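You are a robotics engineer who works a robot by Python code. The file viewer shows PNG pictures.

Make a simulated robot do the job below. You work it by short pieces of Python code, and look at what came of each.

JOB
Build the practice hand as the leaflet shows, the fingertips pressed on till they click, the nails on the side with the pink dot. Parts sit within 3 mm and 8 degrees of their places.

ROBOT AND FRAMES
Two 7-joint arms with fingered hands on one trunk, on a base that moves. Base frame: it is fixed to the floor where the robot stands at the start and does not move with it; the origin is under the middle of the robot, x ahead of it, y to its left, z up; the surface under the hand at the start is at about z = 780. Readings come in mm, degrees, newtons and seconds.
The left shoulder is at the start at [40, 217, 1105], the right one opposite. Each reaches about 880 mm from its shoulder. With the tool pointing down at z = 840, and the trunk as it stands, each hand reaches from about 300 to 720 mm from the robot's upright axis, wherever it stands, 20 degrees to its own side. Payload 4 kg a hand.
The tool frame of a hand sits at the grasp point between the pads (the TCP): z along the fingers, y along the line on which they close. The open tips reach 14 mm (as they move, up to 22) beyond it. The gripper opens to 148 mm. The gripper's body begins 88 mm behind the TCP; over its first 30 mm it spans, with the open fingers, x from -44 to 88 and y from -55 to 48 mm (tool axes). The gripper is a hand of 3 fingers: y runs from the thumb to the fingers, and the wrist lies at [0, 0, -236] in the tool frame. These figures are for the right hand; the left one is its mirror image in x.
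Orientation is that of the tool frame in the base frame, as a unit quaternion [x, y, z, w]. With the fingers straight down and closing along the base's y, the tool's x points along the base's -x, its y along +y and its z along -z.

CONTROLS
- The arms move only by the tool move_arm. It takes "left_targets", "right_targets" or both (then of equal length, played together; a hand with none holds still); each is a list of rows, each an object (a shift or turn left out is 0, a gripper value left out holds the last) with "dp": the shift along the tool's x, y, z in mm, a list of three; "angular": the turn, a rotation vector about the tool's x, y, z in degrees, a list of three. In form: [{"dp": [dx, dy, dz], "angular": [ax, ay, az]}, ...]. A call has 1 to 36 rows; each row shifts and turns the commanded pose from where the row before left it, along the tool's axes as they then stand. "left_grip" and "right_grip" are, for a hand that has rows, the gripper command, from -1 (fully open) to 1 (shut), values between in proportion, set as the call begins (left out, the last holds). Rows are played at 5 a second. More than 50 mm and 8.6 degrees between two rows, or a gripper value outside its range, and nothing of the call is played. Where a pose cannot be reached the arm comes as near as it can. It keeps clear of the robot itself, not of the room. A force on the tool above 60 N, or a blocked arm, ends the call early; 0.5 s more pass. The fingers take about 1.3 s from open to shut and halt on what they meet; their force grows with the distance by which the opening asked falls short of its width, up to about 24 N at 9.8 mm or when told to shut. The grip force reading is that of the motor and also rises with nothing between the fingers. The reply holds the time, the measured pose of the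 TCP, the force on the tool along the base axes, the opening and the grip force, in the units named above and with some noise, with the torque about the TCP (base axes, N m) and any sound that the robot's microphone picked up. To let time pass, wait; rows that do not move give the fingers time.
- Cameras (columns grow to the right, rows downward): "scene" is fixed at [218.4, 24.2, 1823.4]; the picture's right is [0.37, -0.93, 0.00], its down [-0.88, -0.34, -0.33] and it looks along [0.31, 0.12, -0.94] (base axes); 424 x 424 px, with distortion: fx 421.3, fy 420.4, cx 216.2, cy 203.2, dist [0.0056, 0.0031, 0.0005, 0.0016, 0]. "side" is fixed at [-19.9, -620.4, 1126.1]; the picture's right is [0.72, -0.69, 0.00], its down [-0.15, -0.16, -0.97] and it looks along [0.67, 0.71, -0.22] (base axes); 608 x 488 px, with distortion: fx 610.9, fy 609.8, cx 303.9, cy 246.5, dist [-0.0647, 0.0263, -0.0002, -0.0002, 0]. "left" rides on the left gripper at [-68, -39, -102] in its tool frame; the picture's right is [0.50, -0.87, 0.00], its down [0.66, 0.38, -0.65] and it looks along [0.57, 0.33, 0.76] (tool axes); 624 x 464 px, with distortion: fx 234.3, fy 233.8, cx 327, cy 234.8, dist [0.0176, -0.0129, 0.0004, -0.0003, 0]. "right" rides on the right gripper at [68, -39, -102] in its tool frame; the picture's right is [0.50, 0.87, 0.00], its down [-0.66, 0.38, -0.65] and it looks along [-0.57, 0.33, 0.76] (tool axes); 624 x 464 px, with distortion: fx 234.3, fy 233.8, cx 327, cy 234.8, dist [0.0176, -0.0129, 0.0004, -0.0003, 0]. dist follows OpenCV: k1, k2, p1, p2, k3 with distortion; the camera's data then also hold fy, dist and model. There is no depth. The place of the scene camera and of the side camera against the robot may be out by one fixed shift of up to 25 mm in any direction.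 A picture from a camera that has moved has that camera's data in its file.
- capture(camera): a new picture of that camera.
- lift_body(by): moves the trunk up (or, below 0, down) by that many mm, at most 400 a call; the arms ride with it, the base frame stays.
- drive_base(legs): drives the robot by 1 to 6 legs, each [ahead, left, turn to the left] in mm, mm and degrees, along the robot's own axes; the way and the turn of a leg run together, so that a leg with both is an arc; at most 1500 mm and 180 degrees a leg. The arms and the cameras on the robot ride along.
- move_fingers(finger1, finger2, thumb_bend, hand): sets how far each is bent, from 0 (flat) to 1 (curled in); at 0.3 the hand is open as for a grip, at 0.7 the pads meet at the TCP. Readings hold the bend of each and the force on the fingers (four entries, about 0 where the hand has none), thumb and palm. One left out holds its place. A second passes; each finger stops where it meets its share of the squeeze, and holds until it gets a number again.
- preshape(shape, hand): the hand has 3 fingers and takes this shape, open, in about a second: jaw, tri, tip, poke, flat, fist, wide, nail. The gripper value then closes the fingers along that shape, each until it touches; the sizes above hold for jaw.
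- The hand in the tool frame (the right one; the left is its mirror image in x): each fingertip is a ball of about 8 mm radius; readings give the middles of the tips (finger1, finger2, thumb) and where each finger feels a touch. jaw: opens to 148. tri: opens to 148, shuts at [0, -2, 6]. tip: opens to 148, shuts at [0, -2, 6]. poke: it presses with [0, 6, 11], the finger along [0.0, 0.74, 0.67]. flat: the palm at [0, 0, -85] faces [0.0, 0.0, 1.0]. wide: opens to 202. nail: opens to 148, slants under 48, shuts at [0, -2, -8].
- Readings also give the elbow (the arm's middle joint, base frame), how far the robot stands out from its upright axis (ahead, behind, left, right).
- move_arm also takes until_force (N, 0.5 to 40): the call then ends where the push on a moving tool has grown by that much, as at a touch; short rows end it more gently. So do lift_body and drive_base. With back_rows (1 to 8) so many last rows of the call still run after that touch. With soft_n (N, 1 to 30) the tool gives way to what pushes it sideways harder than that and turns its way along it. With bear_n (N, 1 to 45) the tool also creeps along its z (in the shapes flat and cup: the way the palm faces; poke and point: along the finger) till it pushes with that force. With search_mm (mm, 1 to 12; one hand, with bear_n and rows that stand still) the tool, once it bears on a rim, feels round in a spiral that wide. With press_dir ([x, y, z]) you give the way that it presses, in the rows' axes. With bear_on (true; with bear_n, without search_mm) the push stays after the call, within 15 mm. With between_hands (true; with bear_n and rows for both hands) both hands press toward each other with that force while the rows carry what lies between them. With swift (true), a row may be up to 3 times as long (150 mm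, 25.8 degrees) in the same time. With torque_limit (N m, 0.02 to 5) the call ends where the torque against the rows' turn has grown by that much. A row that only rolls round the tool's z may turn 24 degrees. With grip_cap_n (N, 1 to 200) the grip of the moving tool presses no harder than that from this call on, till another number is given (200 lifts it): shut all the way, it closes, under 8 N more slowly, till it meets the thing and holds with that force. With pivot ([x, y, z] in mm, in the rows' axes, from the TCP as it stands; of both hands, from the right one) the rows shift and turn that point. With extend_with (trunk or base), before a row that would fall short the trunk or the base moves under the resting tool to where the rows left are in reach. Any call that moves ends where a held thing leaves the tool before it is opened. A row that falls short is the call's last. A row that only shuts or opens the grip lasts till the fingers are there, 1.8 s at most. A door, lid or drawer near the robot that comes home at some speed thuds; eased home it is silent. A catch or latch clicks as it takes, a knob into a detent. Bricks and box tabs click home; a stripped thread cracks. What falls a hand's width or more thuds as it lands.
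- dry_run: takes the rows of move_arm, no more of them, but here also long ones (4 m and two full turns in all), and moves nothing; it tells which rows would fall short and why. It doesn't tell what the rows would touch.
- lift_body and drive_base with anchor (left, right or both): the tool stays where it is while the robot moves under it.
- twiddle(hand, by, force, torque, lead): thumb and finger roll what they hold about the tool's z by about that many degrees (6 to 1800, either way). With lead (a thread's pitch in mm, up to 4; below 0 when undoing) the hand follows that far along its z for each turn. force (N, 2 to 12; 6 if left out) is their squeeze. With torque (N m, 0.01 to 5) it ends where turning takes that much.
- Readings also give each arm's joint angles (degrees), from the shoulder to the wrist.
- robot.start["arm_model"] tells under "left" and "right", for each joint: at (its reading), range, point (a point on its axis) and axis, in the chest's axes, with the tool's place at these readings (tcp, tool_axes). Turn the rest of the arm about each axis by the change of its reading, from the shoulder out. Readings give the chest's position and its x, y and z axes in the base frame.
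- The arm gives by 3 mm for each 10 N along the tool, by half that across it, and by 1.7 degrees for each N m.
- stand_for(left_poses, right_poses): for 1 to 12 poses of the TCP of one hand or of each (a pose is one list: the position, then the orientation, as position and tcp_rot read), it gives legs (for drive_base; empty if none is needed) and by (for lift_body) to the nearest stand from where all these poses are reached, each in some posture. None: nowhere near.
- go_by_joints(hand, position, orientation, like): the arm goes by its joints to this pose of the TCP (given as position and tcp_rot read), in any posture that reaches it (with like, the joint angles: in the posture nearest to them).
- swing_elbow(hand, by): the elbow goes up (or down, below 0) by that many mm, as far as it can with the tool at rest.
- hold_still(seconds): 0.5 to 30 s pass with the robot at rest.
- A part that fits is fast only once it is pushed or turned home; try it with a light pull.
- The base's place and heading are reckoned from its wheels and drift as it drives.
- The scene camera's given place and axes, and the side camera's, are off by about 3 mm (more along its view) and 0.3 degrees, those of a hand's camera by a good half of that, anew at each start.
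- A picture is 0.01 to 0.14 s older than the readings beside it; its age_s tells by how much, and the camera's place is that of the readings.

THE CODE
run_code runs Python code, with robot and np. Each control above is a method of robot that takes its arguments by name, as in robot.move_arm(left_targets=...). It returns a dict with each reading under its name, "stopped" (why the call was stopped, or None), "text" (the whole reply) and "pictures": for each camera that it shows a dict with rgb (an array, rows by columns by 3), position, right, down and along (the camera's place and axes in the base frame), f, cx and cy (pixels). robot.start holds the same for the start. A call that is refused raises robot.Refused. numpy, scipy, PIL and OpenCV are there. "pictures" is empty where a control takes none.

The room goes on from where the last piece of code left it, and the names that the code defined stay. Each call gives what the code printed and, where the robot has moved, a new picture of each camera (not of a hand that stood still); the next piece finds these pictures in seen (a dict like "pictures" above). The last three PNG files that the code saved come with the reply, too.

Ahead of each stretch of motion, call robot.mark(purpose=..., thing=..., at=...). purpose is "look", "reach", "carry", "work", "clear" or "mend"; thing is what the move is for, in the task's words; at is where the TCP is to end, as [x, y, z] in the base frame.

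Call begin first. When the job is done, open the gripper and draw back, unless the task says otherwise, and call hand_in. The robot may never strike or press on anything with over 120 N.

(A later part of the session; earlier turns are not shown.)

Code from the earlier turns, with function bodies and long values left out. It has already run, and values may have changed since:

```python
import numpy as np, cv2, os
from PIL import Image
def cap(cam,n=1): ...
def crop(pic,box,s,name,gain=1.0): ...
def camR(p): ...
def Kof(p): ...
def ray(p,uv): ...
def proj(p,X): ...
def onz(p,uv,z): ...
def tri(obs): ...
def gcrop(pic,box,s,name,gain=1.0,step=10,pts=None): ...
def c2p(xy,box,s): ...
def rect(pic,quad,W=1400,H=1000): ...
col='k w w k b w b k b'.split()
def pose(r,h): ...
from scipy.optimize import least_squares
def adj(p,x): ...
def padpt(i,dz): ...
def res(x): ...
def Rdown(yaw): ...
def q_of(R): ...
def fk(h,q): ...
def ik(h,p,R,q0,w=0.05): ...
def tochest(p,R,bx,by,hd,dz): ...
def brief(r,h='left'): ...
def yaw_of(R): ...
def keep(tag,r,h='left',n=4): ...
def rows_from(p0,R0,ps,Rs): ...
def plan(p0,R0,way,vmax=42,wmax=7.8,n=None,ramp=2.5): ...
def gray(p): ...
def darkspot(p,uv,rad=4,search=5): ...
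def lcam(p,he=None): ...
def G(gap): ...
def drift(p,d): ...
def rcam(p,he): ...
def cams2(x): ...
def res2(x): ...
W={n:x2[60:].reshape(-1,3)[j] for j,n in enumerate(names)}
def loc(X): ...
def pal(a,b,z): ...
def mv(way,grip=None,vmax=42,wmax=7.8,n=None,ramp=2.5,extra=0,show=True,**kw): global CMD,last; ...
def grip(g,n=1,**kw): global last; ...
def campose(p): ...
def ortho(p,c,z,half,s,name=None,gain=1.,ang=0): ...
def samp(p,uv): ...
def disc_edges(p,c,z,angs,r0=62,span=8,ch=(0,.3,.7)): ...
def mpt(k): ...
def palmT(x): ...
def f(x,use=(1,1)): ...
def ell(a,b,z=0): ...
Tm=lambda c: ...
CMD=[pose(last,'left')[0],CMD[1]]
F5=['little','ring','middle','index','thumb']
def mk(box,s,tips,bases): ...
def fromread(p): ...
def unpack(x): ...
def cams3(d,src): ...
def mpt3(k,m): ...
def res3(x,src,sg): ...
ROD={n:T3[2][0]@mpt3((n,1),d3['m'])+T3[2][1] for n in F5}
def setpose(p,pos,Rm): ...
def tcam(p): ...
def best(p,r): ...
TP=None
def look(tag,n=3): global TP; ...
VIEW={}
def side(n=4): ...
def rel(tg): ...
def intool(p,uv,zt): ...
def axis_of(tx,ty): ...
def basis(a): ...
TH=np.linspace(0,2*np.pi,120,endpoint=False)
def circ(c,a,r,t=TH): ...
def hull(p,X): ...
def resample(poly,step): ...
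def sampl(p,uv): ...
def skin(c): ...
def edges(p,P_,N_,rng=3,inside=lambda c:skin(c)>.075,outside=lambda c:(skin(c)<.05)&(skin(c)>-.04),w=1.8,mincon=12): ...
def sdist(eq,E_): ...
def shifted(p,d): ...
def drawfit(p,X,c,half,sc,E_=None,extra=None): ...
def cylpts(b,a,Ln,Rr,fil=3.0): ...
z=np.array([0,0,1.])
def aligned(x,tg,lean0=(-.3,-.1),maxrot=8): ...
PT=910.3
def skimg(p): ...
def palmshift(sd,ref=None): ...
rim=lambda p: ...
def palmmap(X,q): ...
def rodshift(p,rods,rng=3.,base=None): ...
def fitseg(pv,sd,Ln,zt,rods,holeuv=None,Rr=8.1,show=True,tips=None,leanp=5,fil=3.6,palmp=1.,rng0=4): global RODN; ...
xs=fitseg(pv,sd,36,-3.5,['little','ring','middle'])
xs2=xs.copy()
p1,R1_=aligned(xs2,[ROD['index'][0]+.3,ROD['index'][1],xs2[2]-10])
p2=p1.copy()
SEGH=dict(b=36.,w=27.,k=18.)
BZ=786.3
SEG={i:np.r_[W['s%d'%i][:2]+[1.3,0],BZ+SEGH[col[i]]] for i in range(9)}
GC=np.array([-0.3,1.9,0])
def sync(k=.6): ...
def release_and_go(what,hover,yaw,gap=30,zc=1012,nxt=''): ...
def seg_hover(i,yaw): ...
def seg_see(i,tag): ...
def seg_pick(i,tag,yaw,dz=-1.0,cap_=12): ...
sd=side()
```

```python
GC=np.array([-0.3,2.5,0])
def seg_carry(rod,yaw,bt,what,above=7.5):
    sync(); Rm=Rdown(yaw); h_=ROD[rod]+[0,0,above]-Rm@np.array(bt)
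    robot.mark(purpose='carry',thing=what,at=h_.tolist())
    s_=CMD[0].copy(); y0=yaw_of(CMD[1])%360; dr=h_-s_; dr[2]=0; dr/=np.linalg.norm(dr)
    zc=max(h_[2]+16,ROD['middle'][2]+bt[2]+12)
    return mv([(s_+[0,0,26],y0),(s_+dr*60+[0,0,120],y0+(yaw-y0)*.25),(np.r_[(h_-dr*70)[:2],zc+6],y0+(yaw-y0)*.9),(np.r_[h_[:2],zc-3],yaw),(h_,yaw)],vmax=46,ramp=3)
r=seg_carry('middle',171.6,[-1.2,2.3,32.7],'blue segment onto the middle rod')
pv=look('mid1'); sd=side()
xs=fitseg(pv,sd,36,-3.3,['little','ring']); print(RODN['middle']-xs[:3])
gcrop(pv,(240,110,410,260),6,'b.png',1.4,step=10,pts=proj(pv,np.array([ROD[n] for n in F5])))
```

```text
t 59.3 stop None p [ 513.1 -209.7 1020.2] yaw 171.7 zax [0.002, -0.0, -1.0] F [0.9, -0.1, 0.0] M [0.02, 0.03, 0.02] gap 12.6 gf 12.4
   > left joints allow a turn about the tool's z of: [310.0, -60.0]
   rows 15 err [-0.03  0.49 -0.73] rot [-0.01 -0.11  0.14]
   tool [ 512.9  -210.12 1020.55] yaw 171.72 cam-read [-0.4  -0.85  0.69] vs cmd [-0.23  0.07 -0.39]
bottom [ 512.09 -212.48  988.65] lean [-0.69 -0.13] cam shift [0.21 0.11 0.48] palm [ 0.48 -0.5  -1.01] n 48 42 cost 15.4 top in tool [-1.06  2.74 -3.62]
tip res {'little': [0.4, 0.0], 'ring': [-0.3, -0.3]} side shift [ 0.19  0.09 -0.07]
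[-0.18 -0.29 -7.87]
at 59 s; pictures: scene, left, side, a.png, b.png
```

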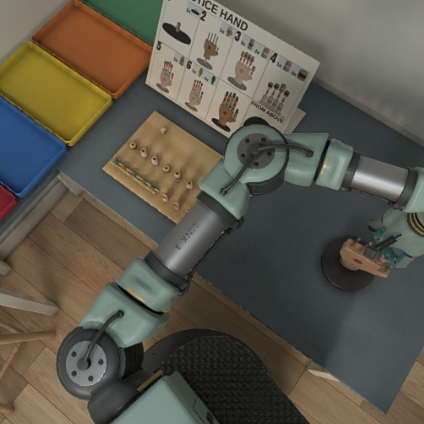

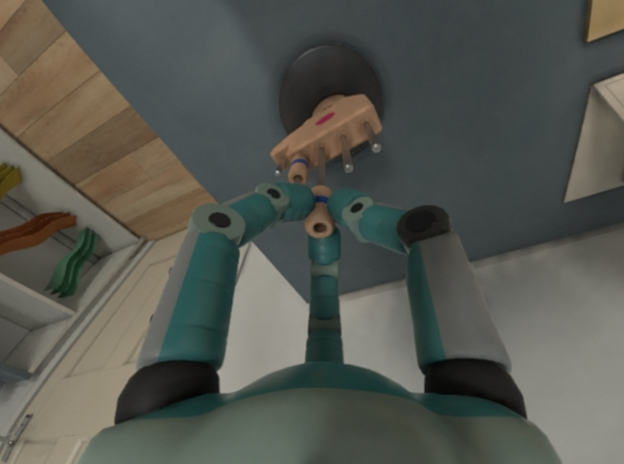

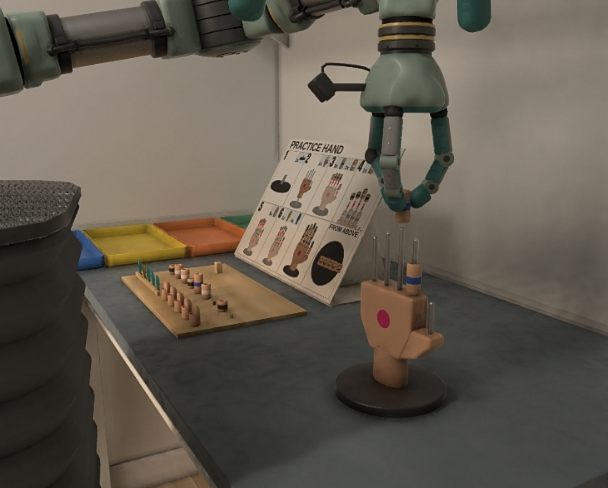

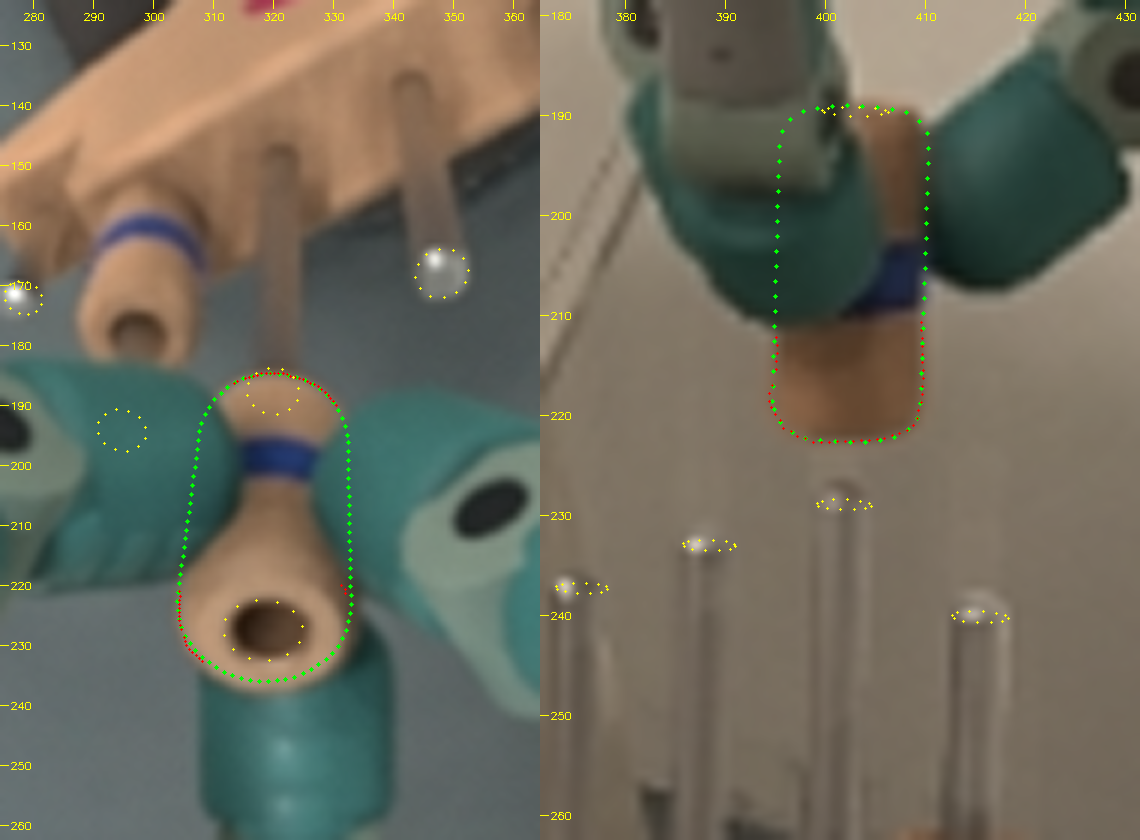

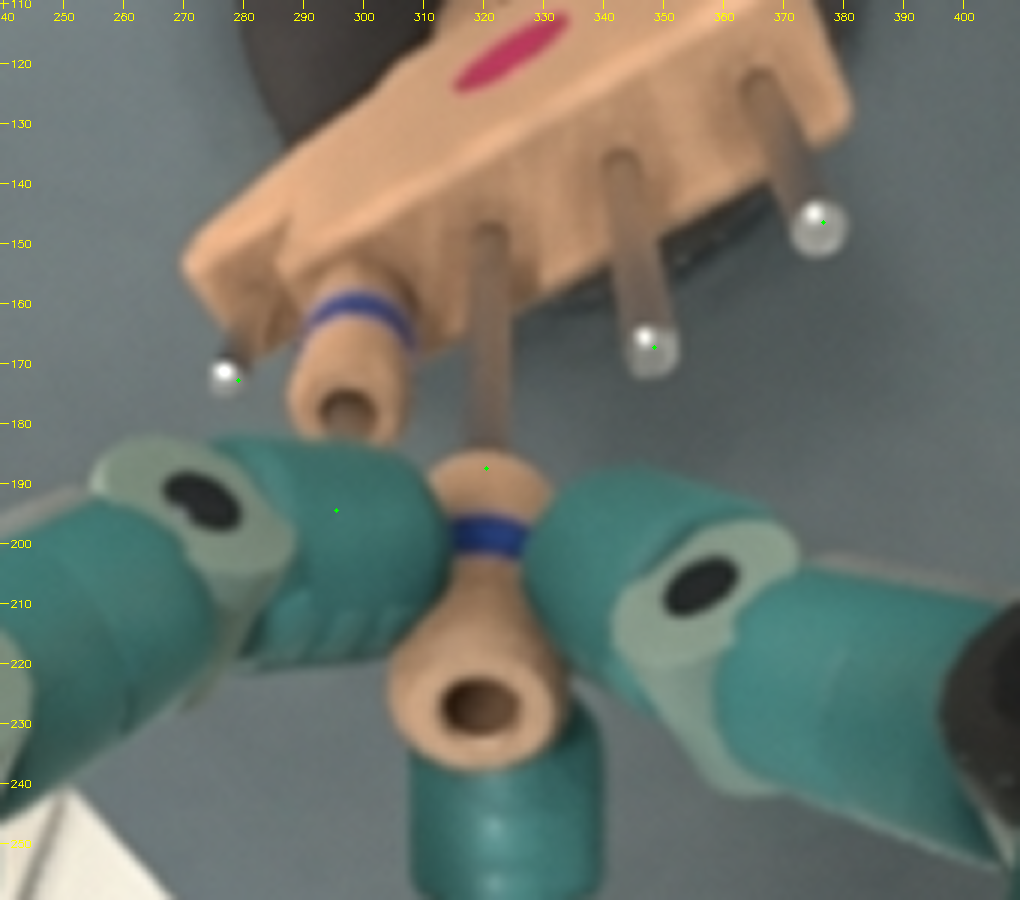

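```python
def thread(rod,xs,ztcp,uf=2.5,vmax=4,corr=None):
    d_=(RODN[rod]-xs[:3]) if corr is None else np.array(corr,float); s_=CMD[0]+[d_[0],d_[1],0]; dz=ztcp-(TP[0][2]+xs[7])
    r=mv([(s_+[0,0,-2.5],CMD[1]),(s_+[0,0,dz],CMD[1])],vmax=vmax,ramp=3,until_force=uf)
    pv=look(rod+'_in',2); sd=side(2); print('palm shift',palmshift(sd))
    c=proj(sd,ROD[rod]).astype(int)
    Image.fromarray(np.hstack([gcrop(pv,(260,120,380,260),5,'tmp.jpg',1.3),gcrop(sd,(c[0]-45,c[1]-45,c[0]+45,c[1]+55),7,'tmp.jpg',1.5)])).save('a.png')
    return r
r=thread('middle',xs,992.5)
```

```text
t 62.2 stop None p [ 515.6 -208.3  991.8] yaw 171.7 zax [0.002, -0.0, -1.0] F [-0.4, -0.7, 0.1] M [-0.02, 0.0, 0.02] gap 13.0 gf 12.5
   > left joints allow a turn about the tool's z of: [310.0, -60.0]
   rows 11 err [ 2.66  2.18 -0.61] rot [-0.01 -0.11  0.14]
   tool [ 514.5  -208.97  992.25] yaw 171.75 cam-read [-2.21 -1.33  0.9 ] vs cmd [ 1.55  1.51 -0.16]
palm shift [ 0.9   0.01 -0.41]
at 62 s; pictures: scene, left, side, a.png
```

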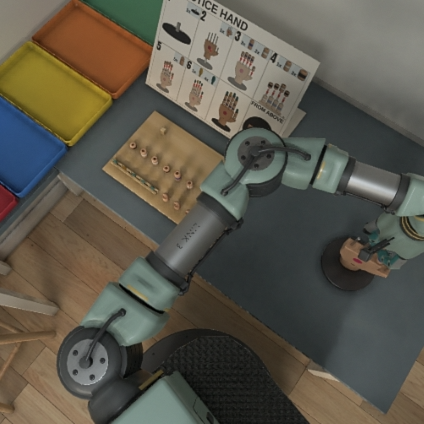

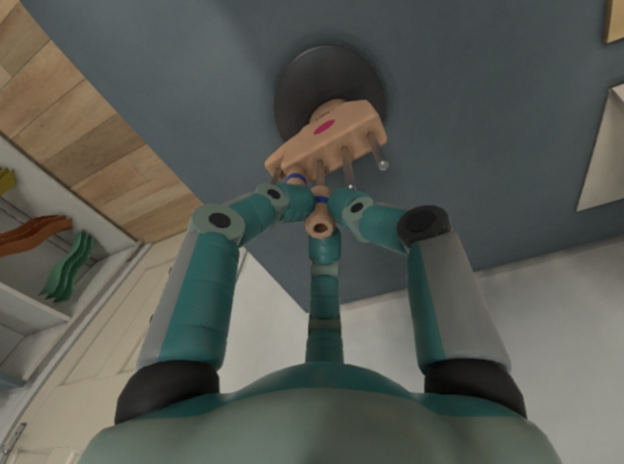

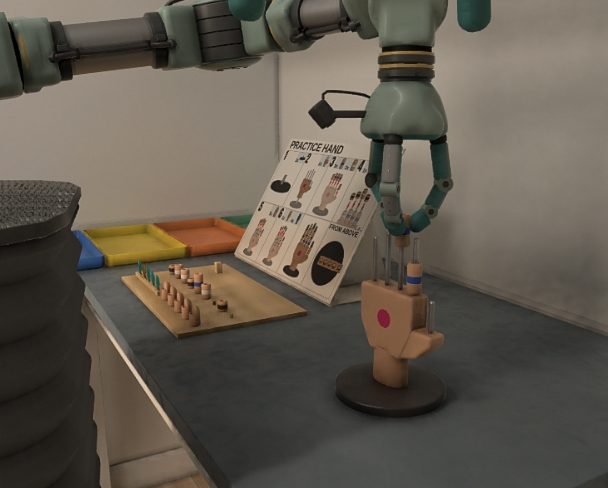

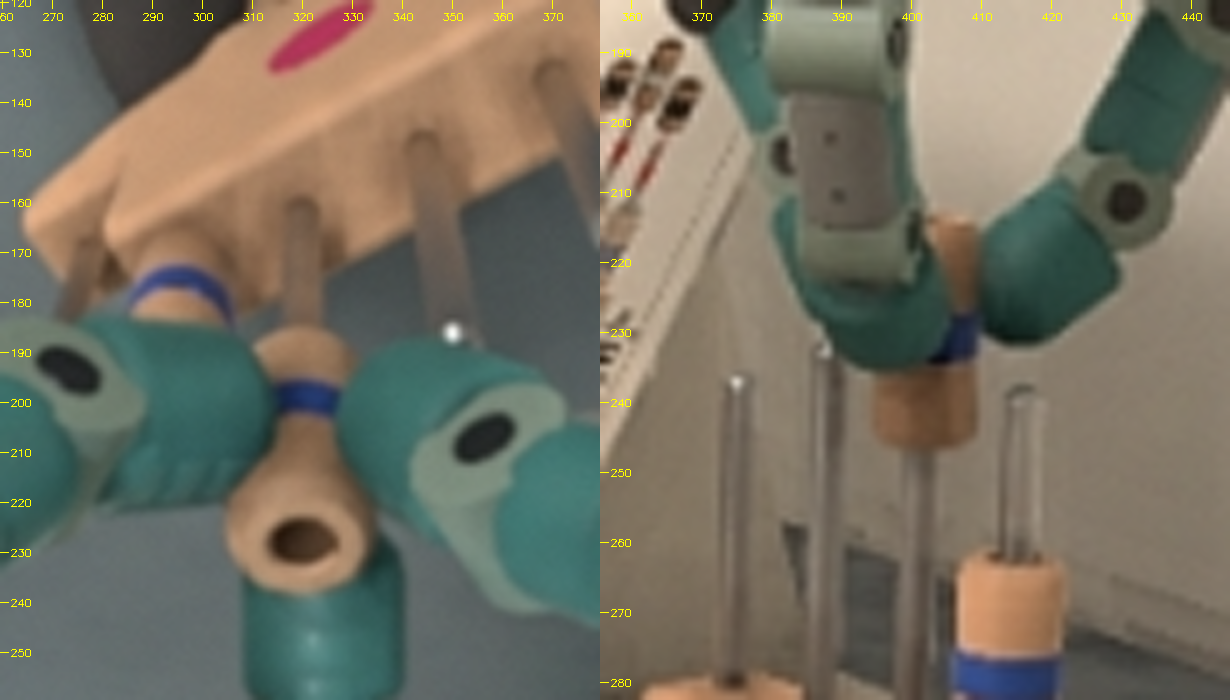

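```python
sync()
r=release_and_go('blue segment on the middle rod',seg_hover(5,105.5),105.5,nxt='white segment for the little finger')
X=seg_see(5,'s5_hover'); sd=side(); gcrop(sd,(350,210,460,350),6,'b.png',1.5,step=10); print(palmshift(sd))
```

```text
t 63.5 stop None p [ 515.7 -208.2  991.9] yaw 171.7 zax [0.002, -0.0, -1.0] F [0.2, 0.0, -0.7] M [0.04, -0.06, 0.03] gap 31.5 gf 0.1
   > left joints allow a turn about the tool's z of: [310.0, -60.0]
   tips [[-19.9, 11.2, 5.8], [20.5, 10.4, 5.9], [-0.1, -22.4, 5.2]] ff [0.0, 0.0, 0.0, 0.0, 0.0, 0.0]
t 67.9 stop None p [557.8 235.8 846.1] yaw 105.8 zax [0.006, 0.001, -1.0] F [-0.2, 0.2, 0.1] M [0.03, -0.01, 0.05] gap 29.4 gf 0.1
   > left joints allow a turn about the tool's z of: [220.0, -130.0]
   rows 15 err [ 0.9 -0.9 -0.2] rot [ 0.04 -0.32  0.35]
   tool [556.76 236.23 847.02] yaw 105.85 cam-read [-2.09  0.86  1.84] vs cmd [-0.14 -0.47  0.72]
seg 5 seen [552.24 235.57 814.3 ] d [-2.17 -0.75  0.  ]
[ 0.24  0.08 -0.07]
at 68 s; pictures: scene, left, side, a.png, b.png
```

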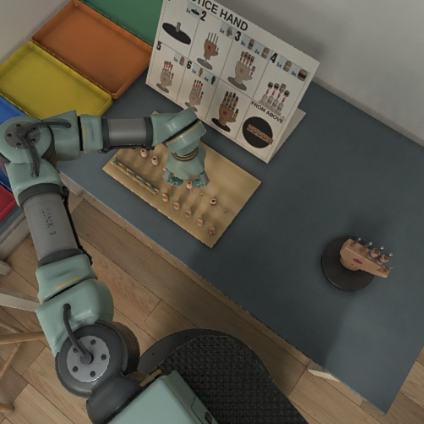

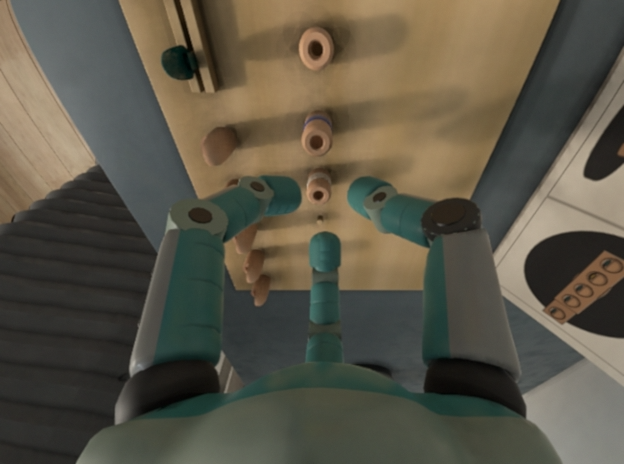

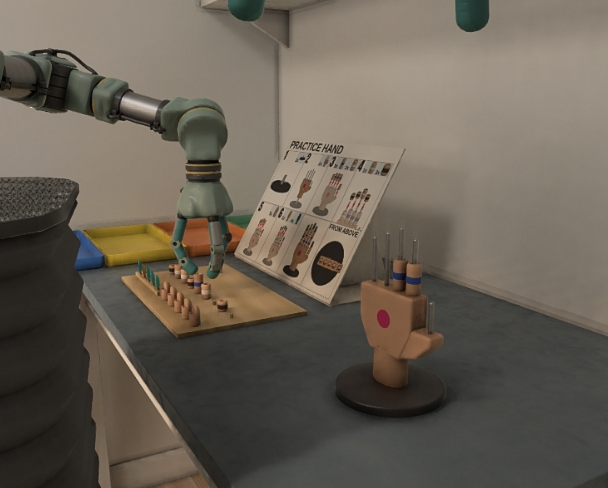

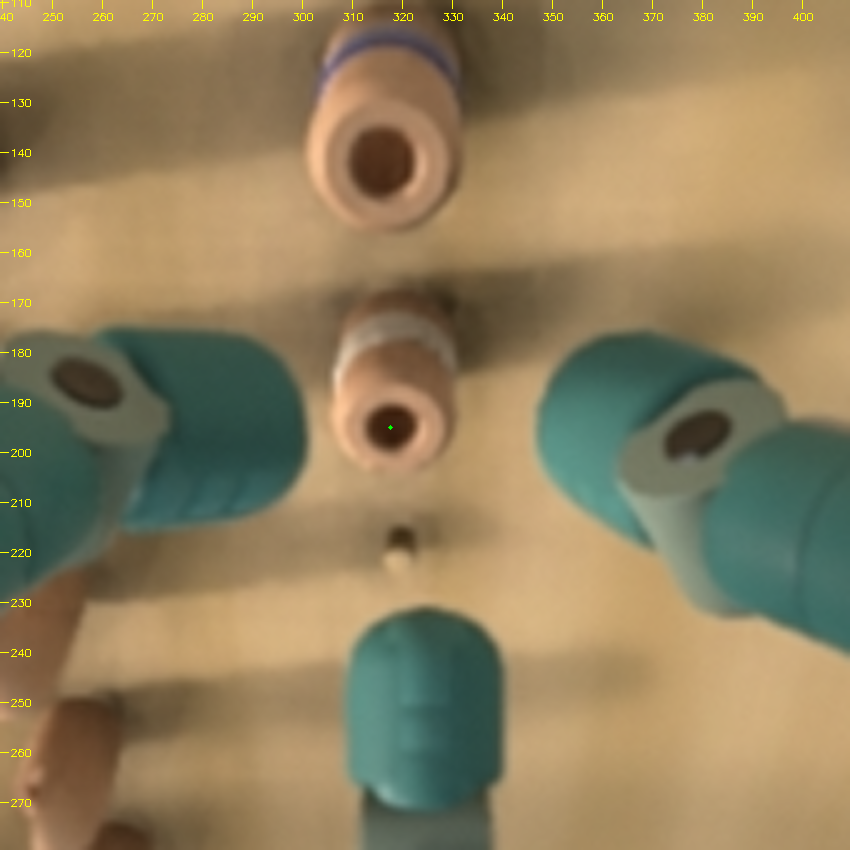

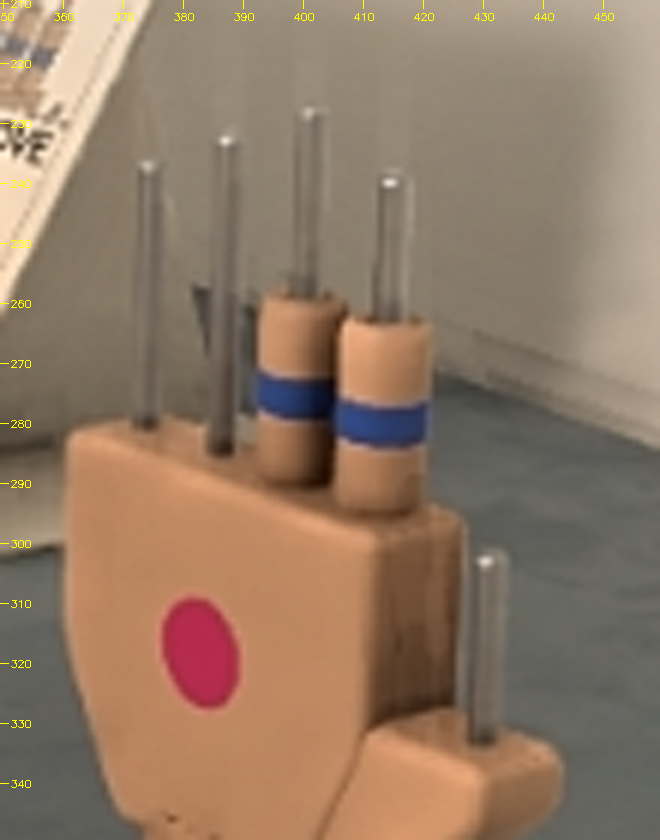

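```python
b_,a_=seg_pick(5,'s5',105.5,dz=-0.5)
os.replace('a.png','c.png')
bt=(a_+b_)/2+[0,0,27]
r=seg_carry('little',171.6,bt,'white segment onto the little finger rod')
pv=look('lit1'); sd=side()
gcrop(pv,(220,110,390,260),6,'b.png',1.4,step=10,pts=proj(pv,np.array([ROD[n] for n in F5])))
```

```text
t 69.3 stop None p [555.8 236.3 812.6] yaw 105.8 zax [0.003, 0.0, -1.0] F [0.2, -0.1, -0.1] M [-0.02, 0.02, 0.02] gap 29.4 gf 0.1
   > left joints allow a turn about the tool's z of: [220.0, -120.0]
   rows 5 err [ 0.92 -0.12 -0.48] rot [ 0.02 -0.16  0.35]
   tool [554.67 236.05 813.28] yaw 105.86 cam-read [-2.26 -0.5   1.36] vs cmd [-0.2  -0.37  0.2 ]
t 70.5 stop None p [555.9 236.  812.7] yaw 105.8 zax [0.006, 0.001, -1.0] F [-0.1, 0.2, 0.3] M [-0.06, -0.02, 0.0] gap 9.4 gf 8.5
   > left joints allow a turn about the tool's z of: [220.0, -120.0]
   tips [[-12.6, 7.5, 6.1], [11.6, 7.9, 6.2], [0.3, -11.9, 6.0]] ff [7.1, 6.8, 0.0, 0.1, 6.7, 0.0]
   tool [554.79 235.73 813.44] yaw 105.85 cam-read [-2.22 -0.54  1.49] vs cmd [-0.09 -0.7   0.36]
top before [-0.47  1.09 -0.86] after [-1.78  1.15 -0.86]
t 74.7 stop None p [ 519.4 -167.7  998.4] yaw 171.9 zax [-0.002, 0.0, -1.0] F [0.3, -0.3, -0.4] M [-0.01, 0.03, -0.02] gap 10.4 gf 8.0
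   > left joints allow a turn about the tool's z of: [310.0, -60.0]
   rows 15 err [-0.3   0.16  1.34] rot [0.01 0.11 0.25]
   tool [ 518.66 -167.69  997.92] yaw 171.85 cam-read [-1.48  0.01 -0.97] vs cmd [-1.04  0.17  0.86]
at 75 s; pictures: scene, left, side, c.png, b.png
```

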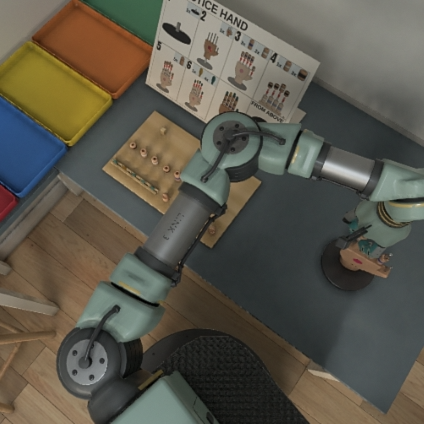

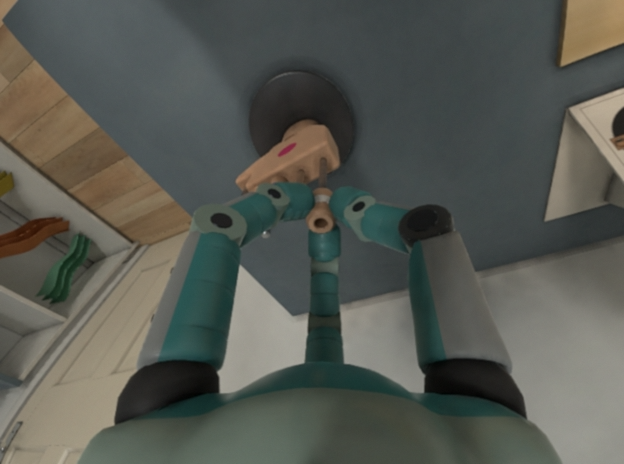

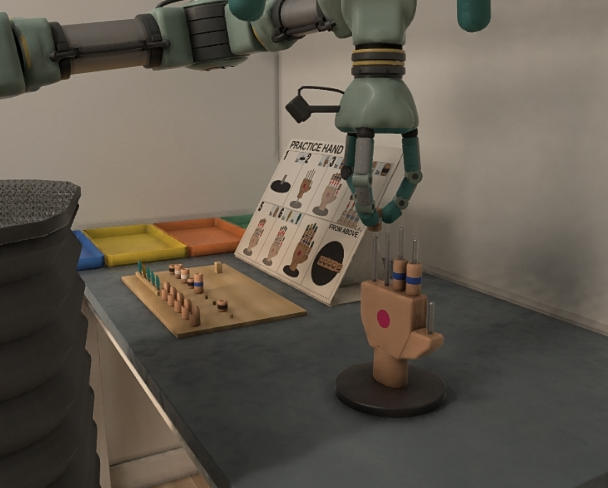

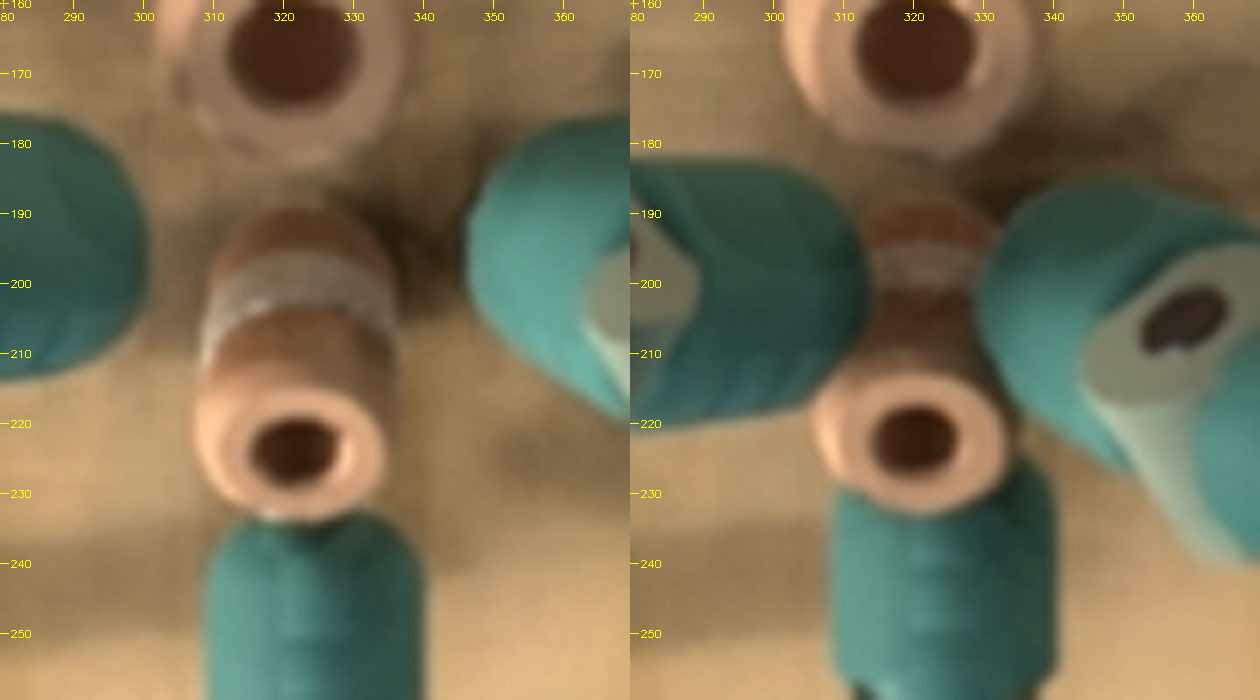

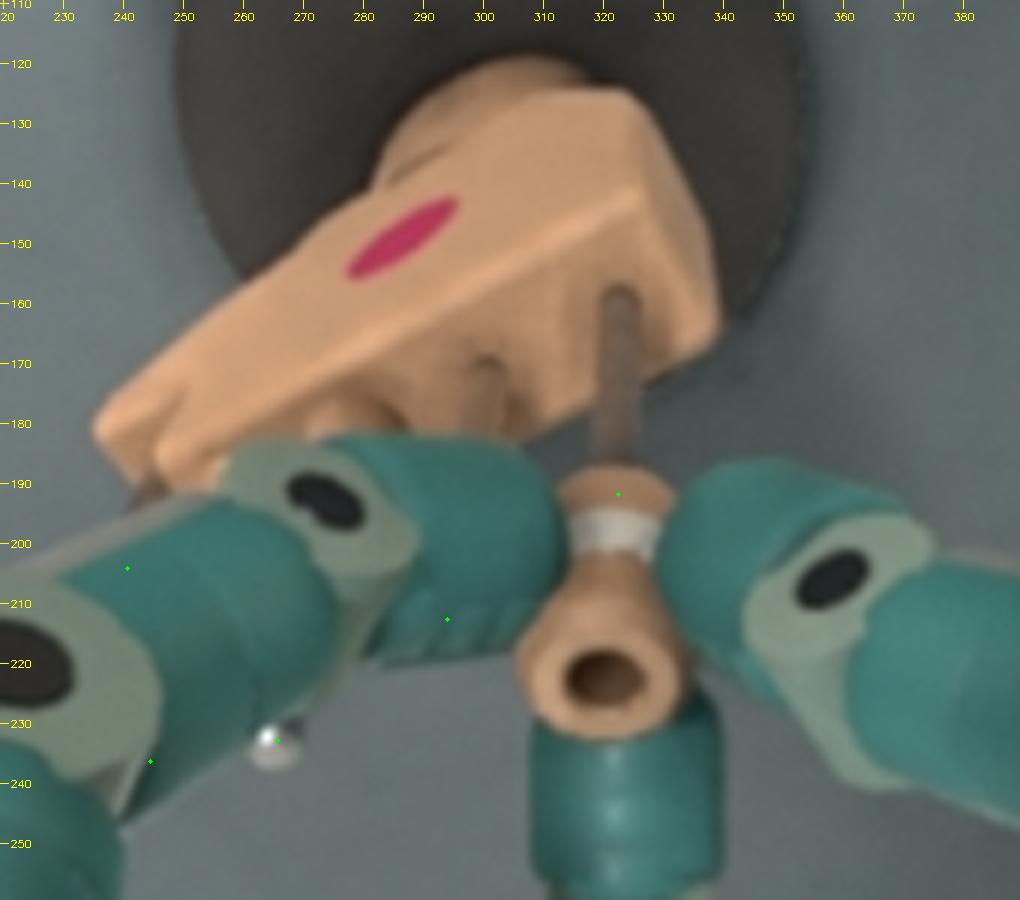

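```python
def shaftobs(p,rod,hs,rng=3):
    out=[]
    for h in hs:
        X=ROD[rod]-[0,0,h]; c=proj(p,X); t=proj(p,X+[0,0,1])-c; t/=np.linalg.norm(t); nrm=np.array([-t[1],t[0]])
        w=3.0*p['f']/((X-p['position'])@camR(p)[:,2]); g=np.arange(-rng,rng+.01,.1)
        gr=lambda o:np.linalg.norm(sampl(p,c+np.outer(g+o+.7,nrm))-sampl(p,c+np.outer(g+o-.7,nrm)),axis=1)
        a,b=gr(-w),gr(w); j=np.argmax(np.sqrt(a*b))
        if min(a[j],b[j])>7 and 0<j<len(g)-1: out.append((h,c+g[j]*nrm,nrm))
    return out
def fitseg(pv,sd,Ln,zt,rods,holeuv=None,Rr=8.1,show=True,tips=None,leanp=5,fil=3.6,palmp=.7,rng0=4,shaft=None,hs=(14,18,22,26),gc=1.5):
    a0,B=pv['tool']; top=a0+B@np.array([-.5,gc,zt])
    hole=darkspot(pv,proj(pv,top) if holeuv is None else holeuv,rad=7.5)
    tips=tips or rodshift(pv,rods,2.7); ps=palmshift(sd); so=shaftobs(pv,shaft,hs) if shaft else []
    o,d=ray(pv,hole); top=o+d*(top[2]-o[2])/d[2]
    x=np.r_[top-[0,0,Ln],0,0,0,0,0,0.01,0.01,0]
    RP=lambda n,x,h=0:palmmap(ROD[n]-[0,0,h],x[8:11])
    for it,rng in enumerate((rng0,2.5,1.5)):
        X=cylpts(x[:3],axis_of(*x[3:5]),Ln,Rr,fil); pl=shifted(pv,x[5:8])
        EL=edges(pl,*resample(hull(pl,X)[0],.7),rng=rng,inside=lambda c:skin(c)>.07,outside=lambda c:(skin(c)<.055)&(skin(c)>-.04)); ES=edges(sd,*resample(hull(sd,X)[0],.8),rng=rng,w=1.5)
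        ES=ES[ES[:,1]>proj(sd,x[:3]+[0,0,Ln-4])[1]]
        def f(x):
            ax=axis_of(*x[3:5]); X=cylpts(x[:3],ax,Ln,Rr,fil); pl=shifted(pv,x[5:8]); r=[]
            if len(EL): r+=list(sdist(hull(pl,X)[1],EL)/.6)
            if len(ES): r+=list(sdist(hull(sd,X)[1],ES)/.5)
            r+=list((proj(pl,x[:3]+ax*Ln)-hole)/.2)
            for n,uv in tips.items(): r+=list((proj(pl,RP(n,x))-uv)/.35)
            for h,uv,nr in so: r+=[(proj(pl,RP(shaft,x,h))-uv)@nr/.3]
            r+=[(proj(sd,RP('index',x))[0]-proj(sd,ROD['index'])[0]-ps[0])/.15]+list(x[8:11]/palmp)
            r+=list(x[5:8]/.8)+[(x[2]+Ln-x[7]-(a0[2]-zt))/2]+list(x[3:5]/leanp)
            return np.array(r)
        s=least_squares(f,x,loss='soft_l1',x_scale='jac',max_nfev=30); x=s.x
    ax=axis_of(*x[3:5]); pl=shifted(pv,x[5:8]); X=cylpts(x[:3],ax,Ln,Rr,fil)
    global RODN; RODN={n:RP(n,x) for n in F5}
    print('bottom',x[:3],'lean',x[3:5],'cam shift',x[5:8],'palm',x[8:11],'n',len(EL),len(ES),'cost %.1f'%s.cost,'top in tool',(x[:3]+ax*Ln-a0-x[5:8])@B)
    print('tip res',{n:np.round(proj(pl,RODN[n])-uv,1).tolist() for n,uv in tips.items()},'shaft res',[round(float((proj(pl,RP(shaft,x,h))-uv)@nr),1) for h,uv,nr in so],'side shift',ps)
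    if show:
        ex=lambda p:np.vstack([proj(p,circ(RODN[n],z,3.0,TH[::10])) for n in F5]+[proj(p,circ(x[:3]+ax*Ln,ax,3.6,TH[::10]))]+([[uv for h,uv,nr in so]] if so and p is pl else []))
        Image.fromarray(np.hstack([drawfit(pl,X,proj(pl,x[:3]),(40,45),8,EL,ex(pl)),drawfit(sd,X,proj(sd,x[:3]),(25,30),12,ES,ex(sd))])).save('a.png')
    return x
xs=fitseg(pv,sd,26,-1,['middle'],Rr=7.8,shaft='little',fil=3.3); print(RODN['little']-xs[:3])
```

```text
bottom [ 517.41 -167.57  972.04] lean [ 0.75 -3.89] cam shift [ 1.23 -0.28 -0.63] palm [ 0.56 -0.11  0.14] n 41 27 cost 18.1 top in tool [-1.93  1.65 -0.69]
tip res {'middle': [-0.1, -1.5]} shaft res [-0.1, -0.3, 0.1] side shift [ 0.36  0.03 -0.04]
[ 1.46 -1.32 -8.57]
at 75 s; pictures: a.png
```

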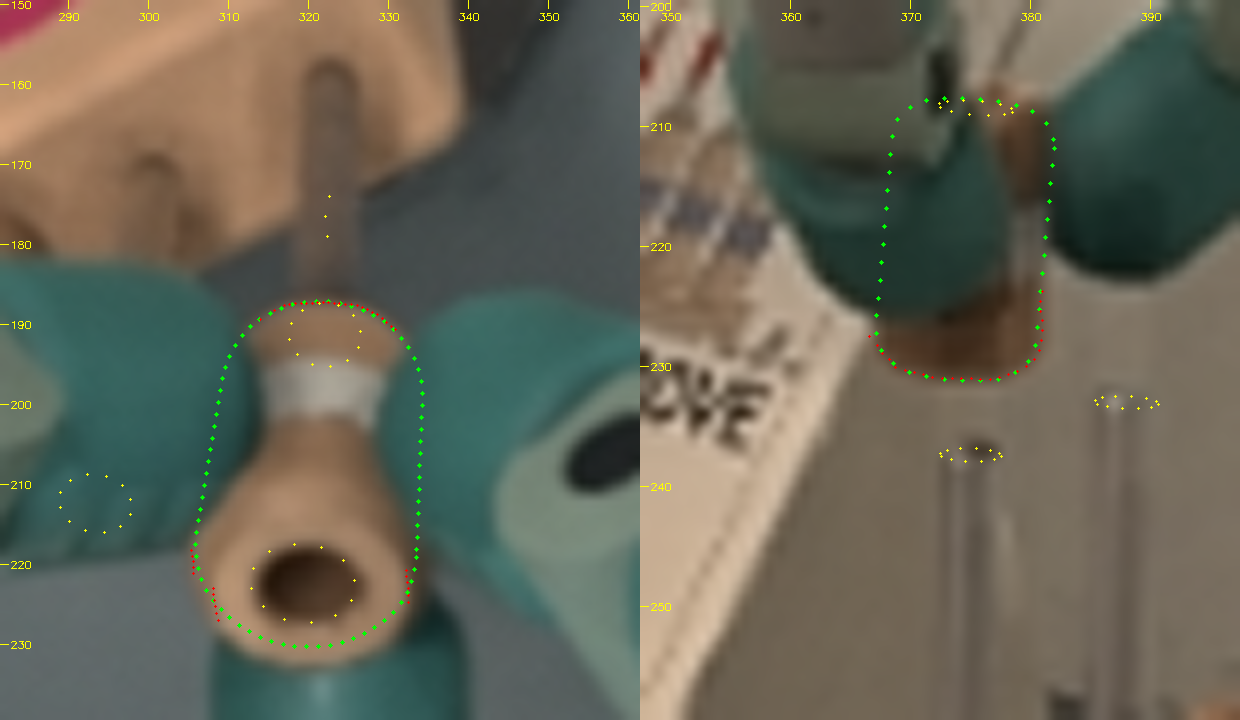

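```python
def holeedges(p,c,ax,r=3.6,rng=2.0):
    P_=proj(p,circ(c,ax,r,TH[::3])); cc=proj(p,c); N_=P_-cc; N_/=np.linalg.norm(N_,axis=1)[:,None]
    t=np.arange(-rng,rng+.01,.1); lum=lambda o:sampl(p,P_[:,None]+N_[:,None]*(t+o)[None,:,None]).sum(-1)
    g=lum(.7)-lum(-.7); j=g.argmax(1); ok=(j>0)&(j<len(t)-1)&(g.max(1)>25)
    return (P_+N_*t[j][:,None])[ok]
def fitseg(pv,sd,Ln,zt,rods,Rr=8.1,show=True,tips=None,leanp=5,fil=3.6,palmp=.7,rng0=3.5,shaft=None,hs=(14,18,22,26),gc=1.5,zsig=1.5,useside=True):
    a0,B=pv['tool']; top=a0+B@np.array([-.5,gc,zt])
    hole=darkspot(pv,proj(pv,top),rad=7.5,search=6)
    tips=tips or rodshift(pv,rods,2.7); ps=palmshift(sd); so=shaftobs(pv,shaft,hs) if shaft else []
    o,d=ray(pv,hole); top=o+d*(top[2]-o[2])/d[2]
    x=np.r_[top-[0,0,Ln],0,0,0,0,0,0.01,0.01,0,Ln,Rr,3.6]
    RP=lambda n,x,h=0:palmmap(ROD[n]-[0,0,h],x[8:11])
    def model(x):
        ax=axis_of(*x[3:5]); X=cylpts(x[:3],ax,x[11],x[12],fil)
        return ax,np.vstack([X,circ(x[:3]+ax*x[11],ax,x[12]-1.2)]),shifted(pv,x[5:8])
    for it,rng in enumerate((rng0,2.2,1.5)):
        ax,X,pl=model(x); P_,N_=resample(hull(pl,X)[0],.7); tc=x[:3]+ax*x[11]; tv=proj(pl,tc)[1]; far=P_[:,1]>tv+3; near=P_[:,1]<tv-8
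        EL=np.vstack([edges(pl,P_[near],N_[near],rng=rng,inside=lambda c:skin(c)>.07,outside=lambda c:(skin(c)<.055)&(skin(c)>-.04)),edges(pl,P_[far][::2],N_[far][::2],rng=rng,inside=lambda c:skin(c)>.06,outside=lambda c:skin(c)<.02)])
        EH=holeedges(pl,tc,ax)
        ES=edges(sd,*resample(hull(sd,X)[0],.8),rng=rng,w=1.5); ES=ES[ES[:,1]>proj(sd,x[:3]+[0,0,Ln-4])[1]]
        if not useside: ES=ES[:0]
        def f(x):
            ax,X,pl=model(x); r=[]
            if len(EL): r+=list(sdist(hull(pl,X)[1],EL)/.6)
            if len(ES): r+=list(sdist(hull(sd,X)[1],ES)/.5)
            r+=list(sdist(hull(pl,circ(x[:3]+ax*x[11],ax,x[13]))[1],EH)/.8)
            for n,uv in tips.items(): r+=list((proj(pl,RP(n,x))-uv)/.35)
            for h,uv,nr in so: r+=[(proj(pl,RP(shaft,x,h))-uv)@nr/.3]
            r+=[(proj(sd,RP('index',x))[0]-proj(sd,ROD['index'])[0]-(ps[0]-.15))/.25]+list(x[8:11]/palmp)
            r+=list(x[5:8]/.8)+[(x[2]+x[11]-x[7]-(a0[2]-zt))/zsig]+list(x[3:5]/leanp)+[(x[11]-Ln)/.3,(x[12]-Rr)/.2,(x[13]-3.6)/.3]
            return np.array(r)
        s=least_squares(f,x,loss='soft_l1',x_scale='jac',max_nfev=30); x=s.x
    ax,X,pl=model(x)
    global RODN; RODN={n:RP(n,x) for n in F5}
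    print('bottom',x[:3],'lean',x[3:5],'cam shift',x[5:8],'palm',x[8:11],'L,R,r',x[11:],'n',len(EL),len(EH),len(ES),'cost %.1f'%s.cost,'top in tool',(x[:3]+ax*x[11]-a0-x[5:8])@B)
    print('tip res',{n:np.round(proj(pl,RODN[n])-uv,1).tolist() for n,uv in tips.items()},'shaft res',[round(float((proj(pl,RP(shaft,x,h))-uv)@nr),1) for h,uv,nr in so],'side shift',ps)
    if show:
        ex=lambda p:np.vstack([proj(p,circ(RODN[n],z,3.0,TH[::10])) for n in F5]+[proj(p,circ(x[:3]+ax*x[11],ax,x[13],TH[::10]))]+([[uv for h,uv,nr in so]] if so and p is pl else []))
        Image.fromarray(np.hstack([drawfit(pl,X,proj(pl,x[:3]),(40,45),8,np.vstack([EL,EH]),ex(pl)),drawfit(sd,X,proj(sd,x[:3]),(25,30),12,ES,ex(sd))])).save('a.png')
    return x
xs=fitseg(pv,sd,27,-1,['middle'],Rr=8.0,shaft='little'); print(RODN['little']-xs[:3])
```

```text
bottom [ 517.31 -167.76  972.15] lean [-0.75 -1.01] cam shift [ 0.58  0.11 -0.4 ] palm [ 0.44 -0.27  0.03] L,R,r [27.07  8.3   3.58] n 46 40 28 cost 13.9 top in tool [-2.17  0.97 -1.69]
tip res {'middle': [-0.1, -0.9]} shaft res [-0.0, -0.3, 0.1] side shift [ 0.36  0.03 -0.04]
[ 1.51 -1.3  -8.65]
at 75 s; pictures: a.png
```

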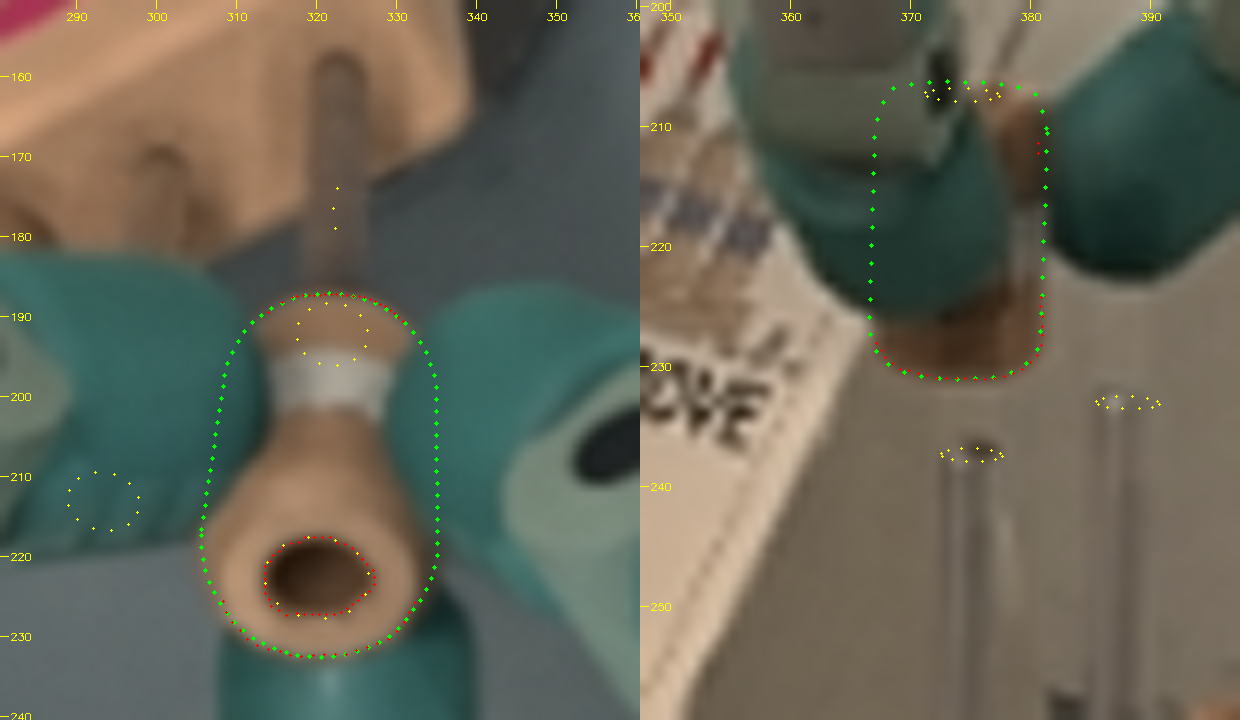

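```python
def nudge(rod,xs,left=4.,k=1.):
    d_=RODN[rod]-xs[:3]; return mv([(CMD[0]+[k*d_[0],k*d_[1],d_[2]+left],CMD[1])],vmax=3,ramp=1)
r=nudge('little',xs,k=.9)
pv=look('lit2'); sd=side(); xs=fitseg(pv,sd,27,-1.5,['middle'],Rr=8.2,shaft='little'); print(RODN['little']-xs[:3])
```

```text
t 75.9 stop None p [ 520.5 -168.7  992.5] yaw 171.9 zax [-0.002, 0.0, -1.0] F [0.4, -0.5, -0.2] M [0.01, 0.0, 0.01] gap 10.4 gf 8.5
   > left joints allow a turn about the tool's z of: [310.0, -60.0]
   rows 3 err [-0.55  0.33  0.09] rot [0.01 0.11 0.25]
   tool [ 520.7  -168.83  992.3 ] yaw 171.85 cam-read [ 0.4  -0.25 -0.4 ] vs cmd [-0.35  0.2  -0.11]
bottom [ 519.25 -168.42  967.57] lean [-0.74 -0.83] cam shift [0.75 0.38 0.04] palm [ 0.4  -0.07  0.32] L,R,r [27.    8.26  3.62] n 43 40 26 cost 16.7 top in tool [-2.48  0.72 -2.22]
tip res {'middle': [-0.2, -0.8]} shaft res [-0.2, 0.1, -0.3, 0.1] side shift [ 0.2   0.1  -0.07]
[-0.63 -0.43 -4.12]
at 76 s; pictures: scene, left, side, a.png
```

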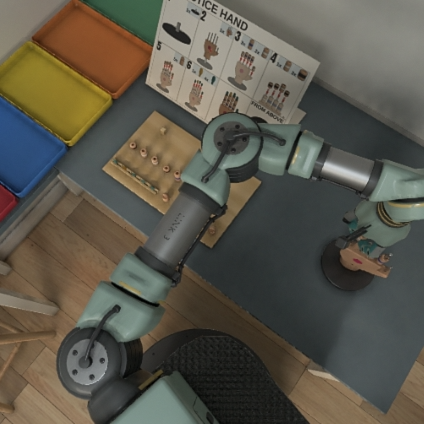

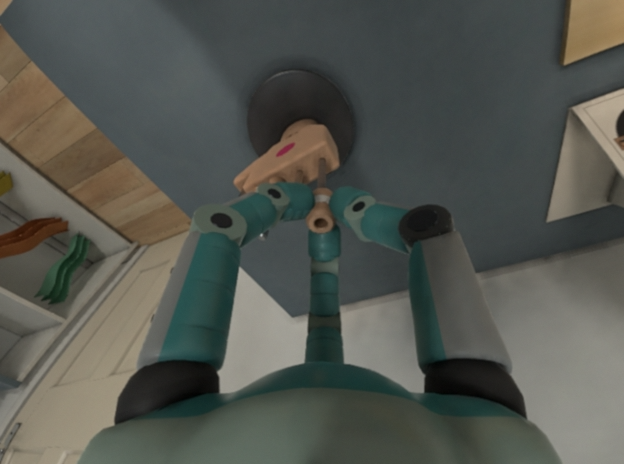

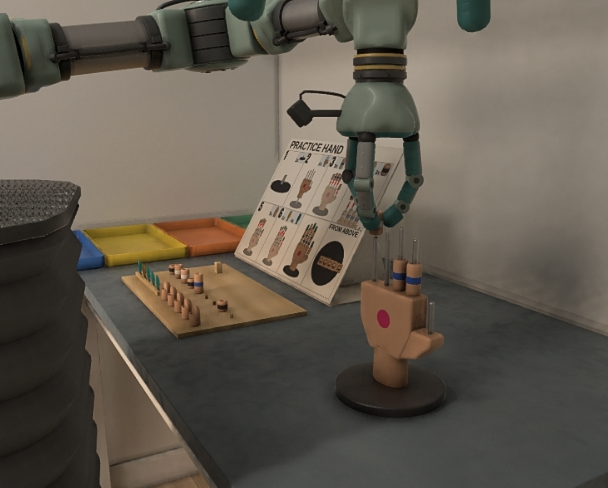

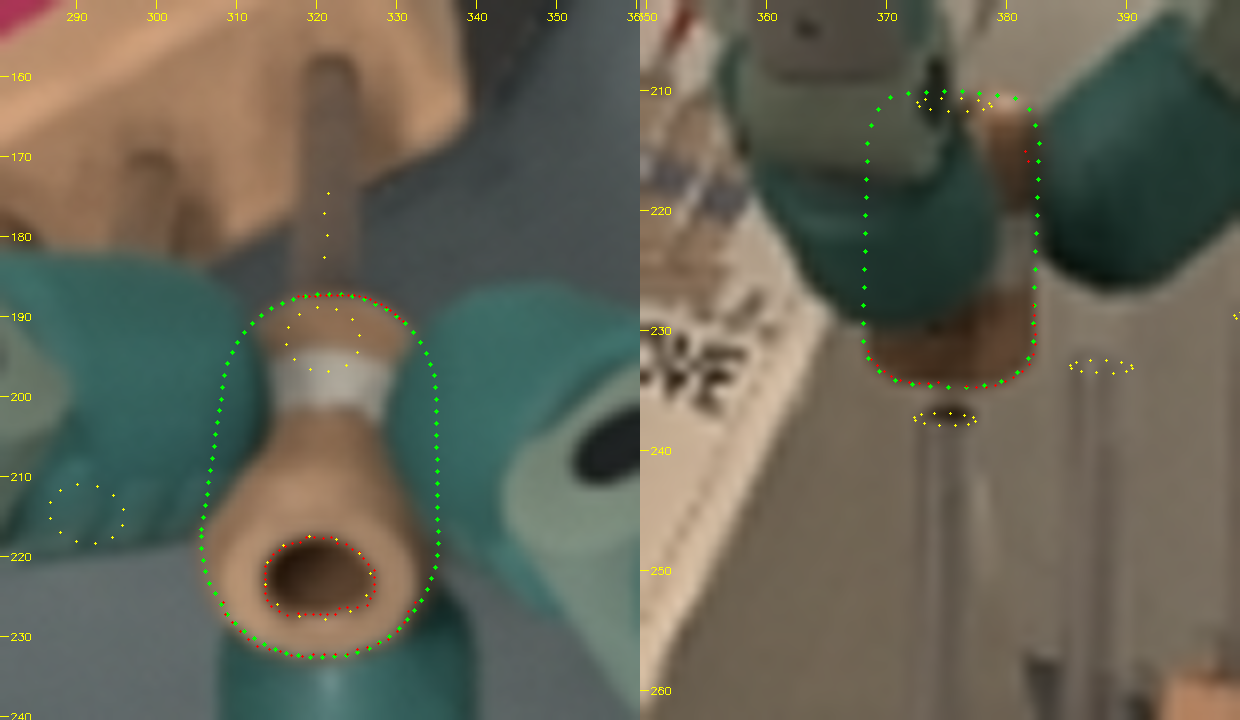

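```python
r=thread('little',xs,TP[0][2]+xs[7]-(xs[2]-PT-1.0),vmax=5)
```

```text
t 79.4 stop None p [ 520.1 -170.5  936.6] yaw 171.9 zax [-0.002, 0.002, -1.0] F [-0.2, 0.4, 1.2] M [-0.02, 0.01, -0.01] gap 10.5 gf 7.9
   > left joints allow a turn about the tool's z of: [310.0, -60.0]
   rows 15 err [-0.32 -1.04  0.46] rot [0.12 0.11 0.25]
   tool [ 520.53 -170.86  936.16] yaw 171.87 cam-read [ 0.86 -0.71 -0.88] vs cmd [ 0.11 -1.4   0.02]
palm shift [1.6  0.05 0.12]
at 79 s; pictures: scene, left, side, a.png
```

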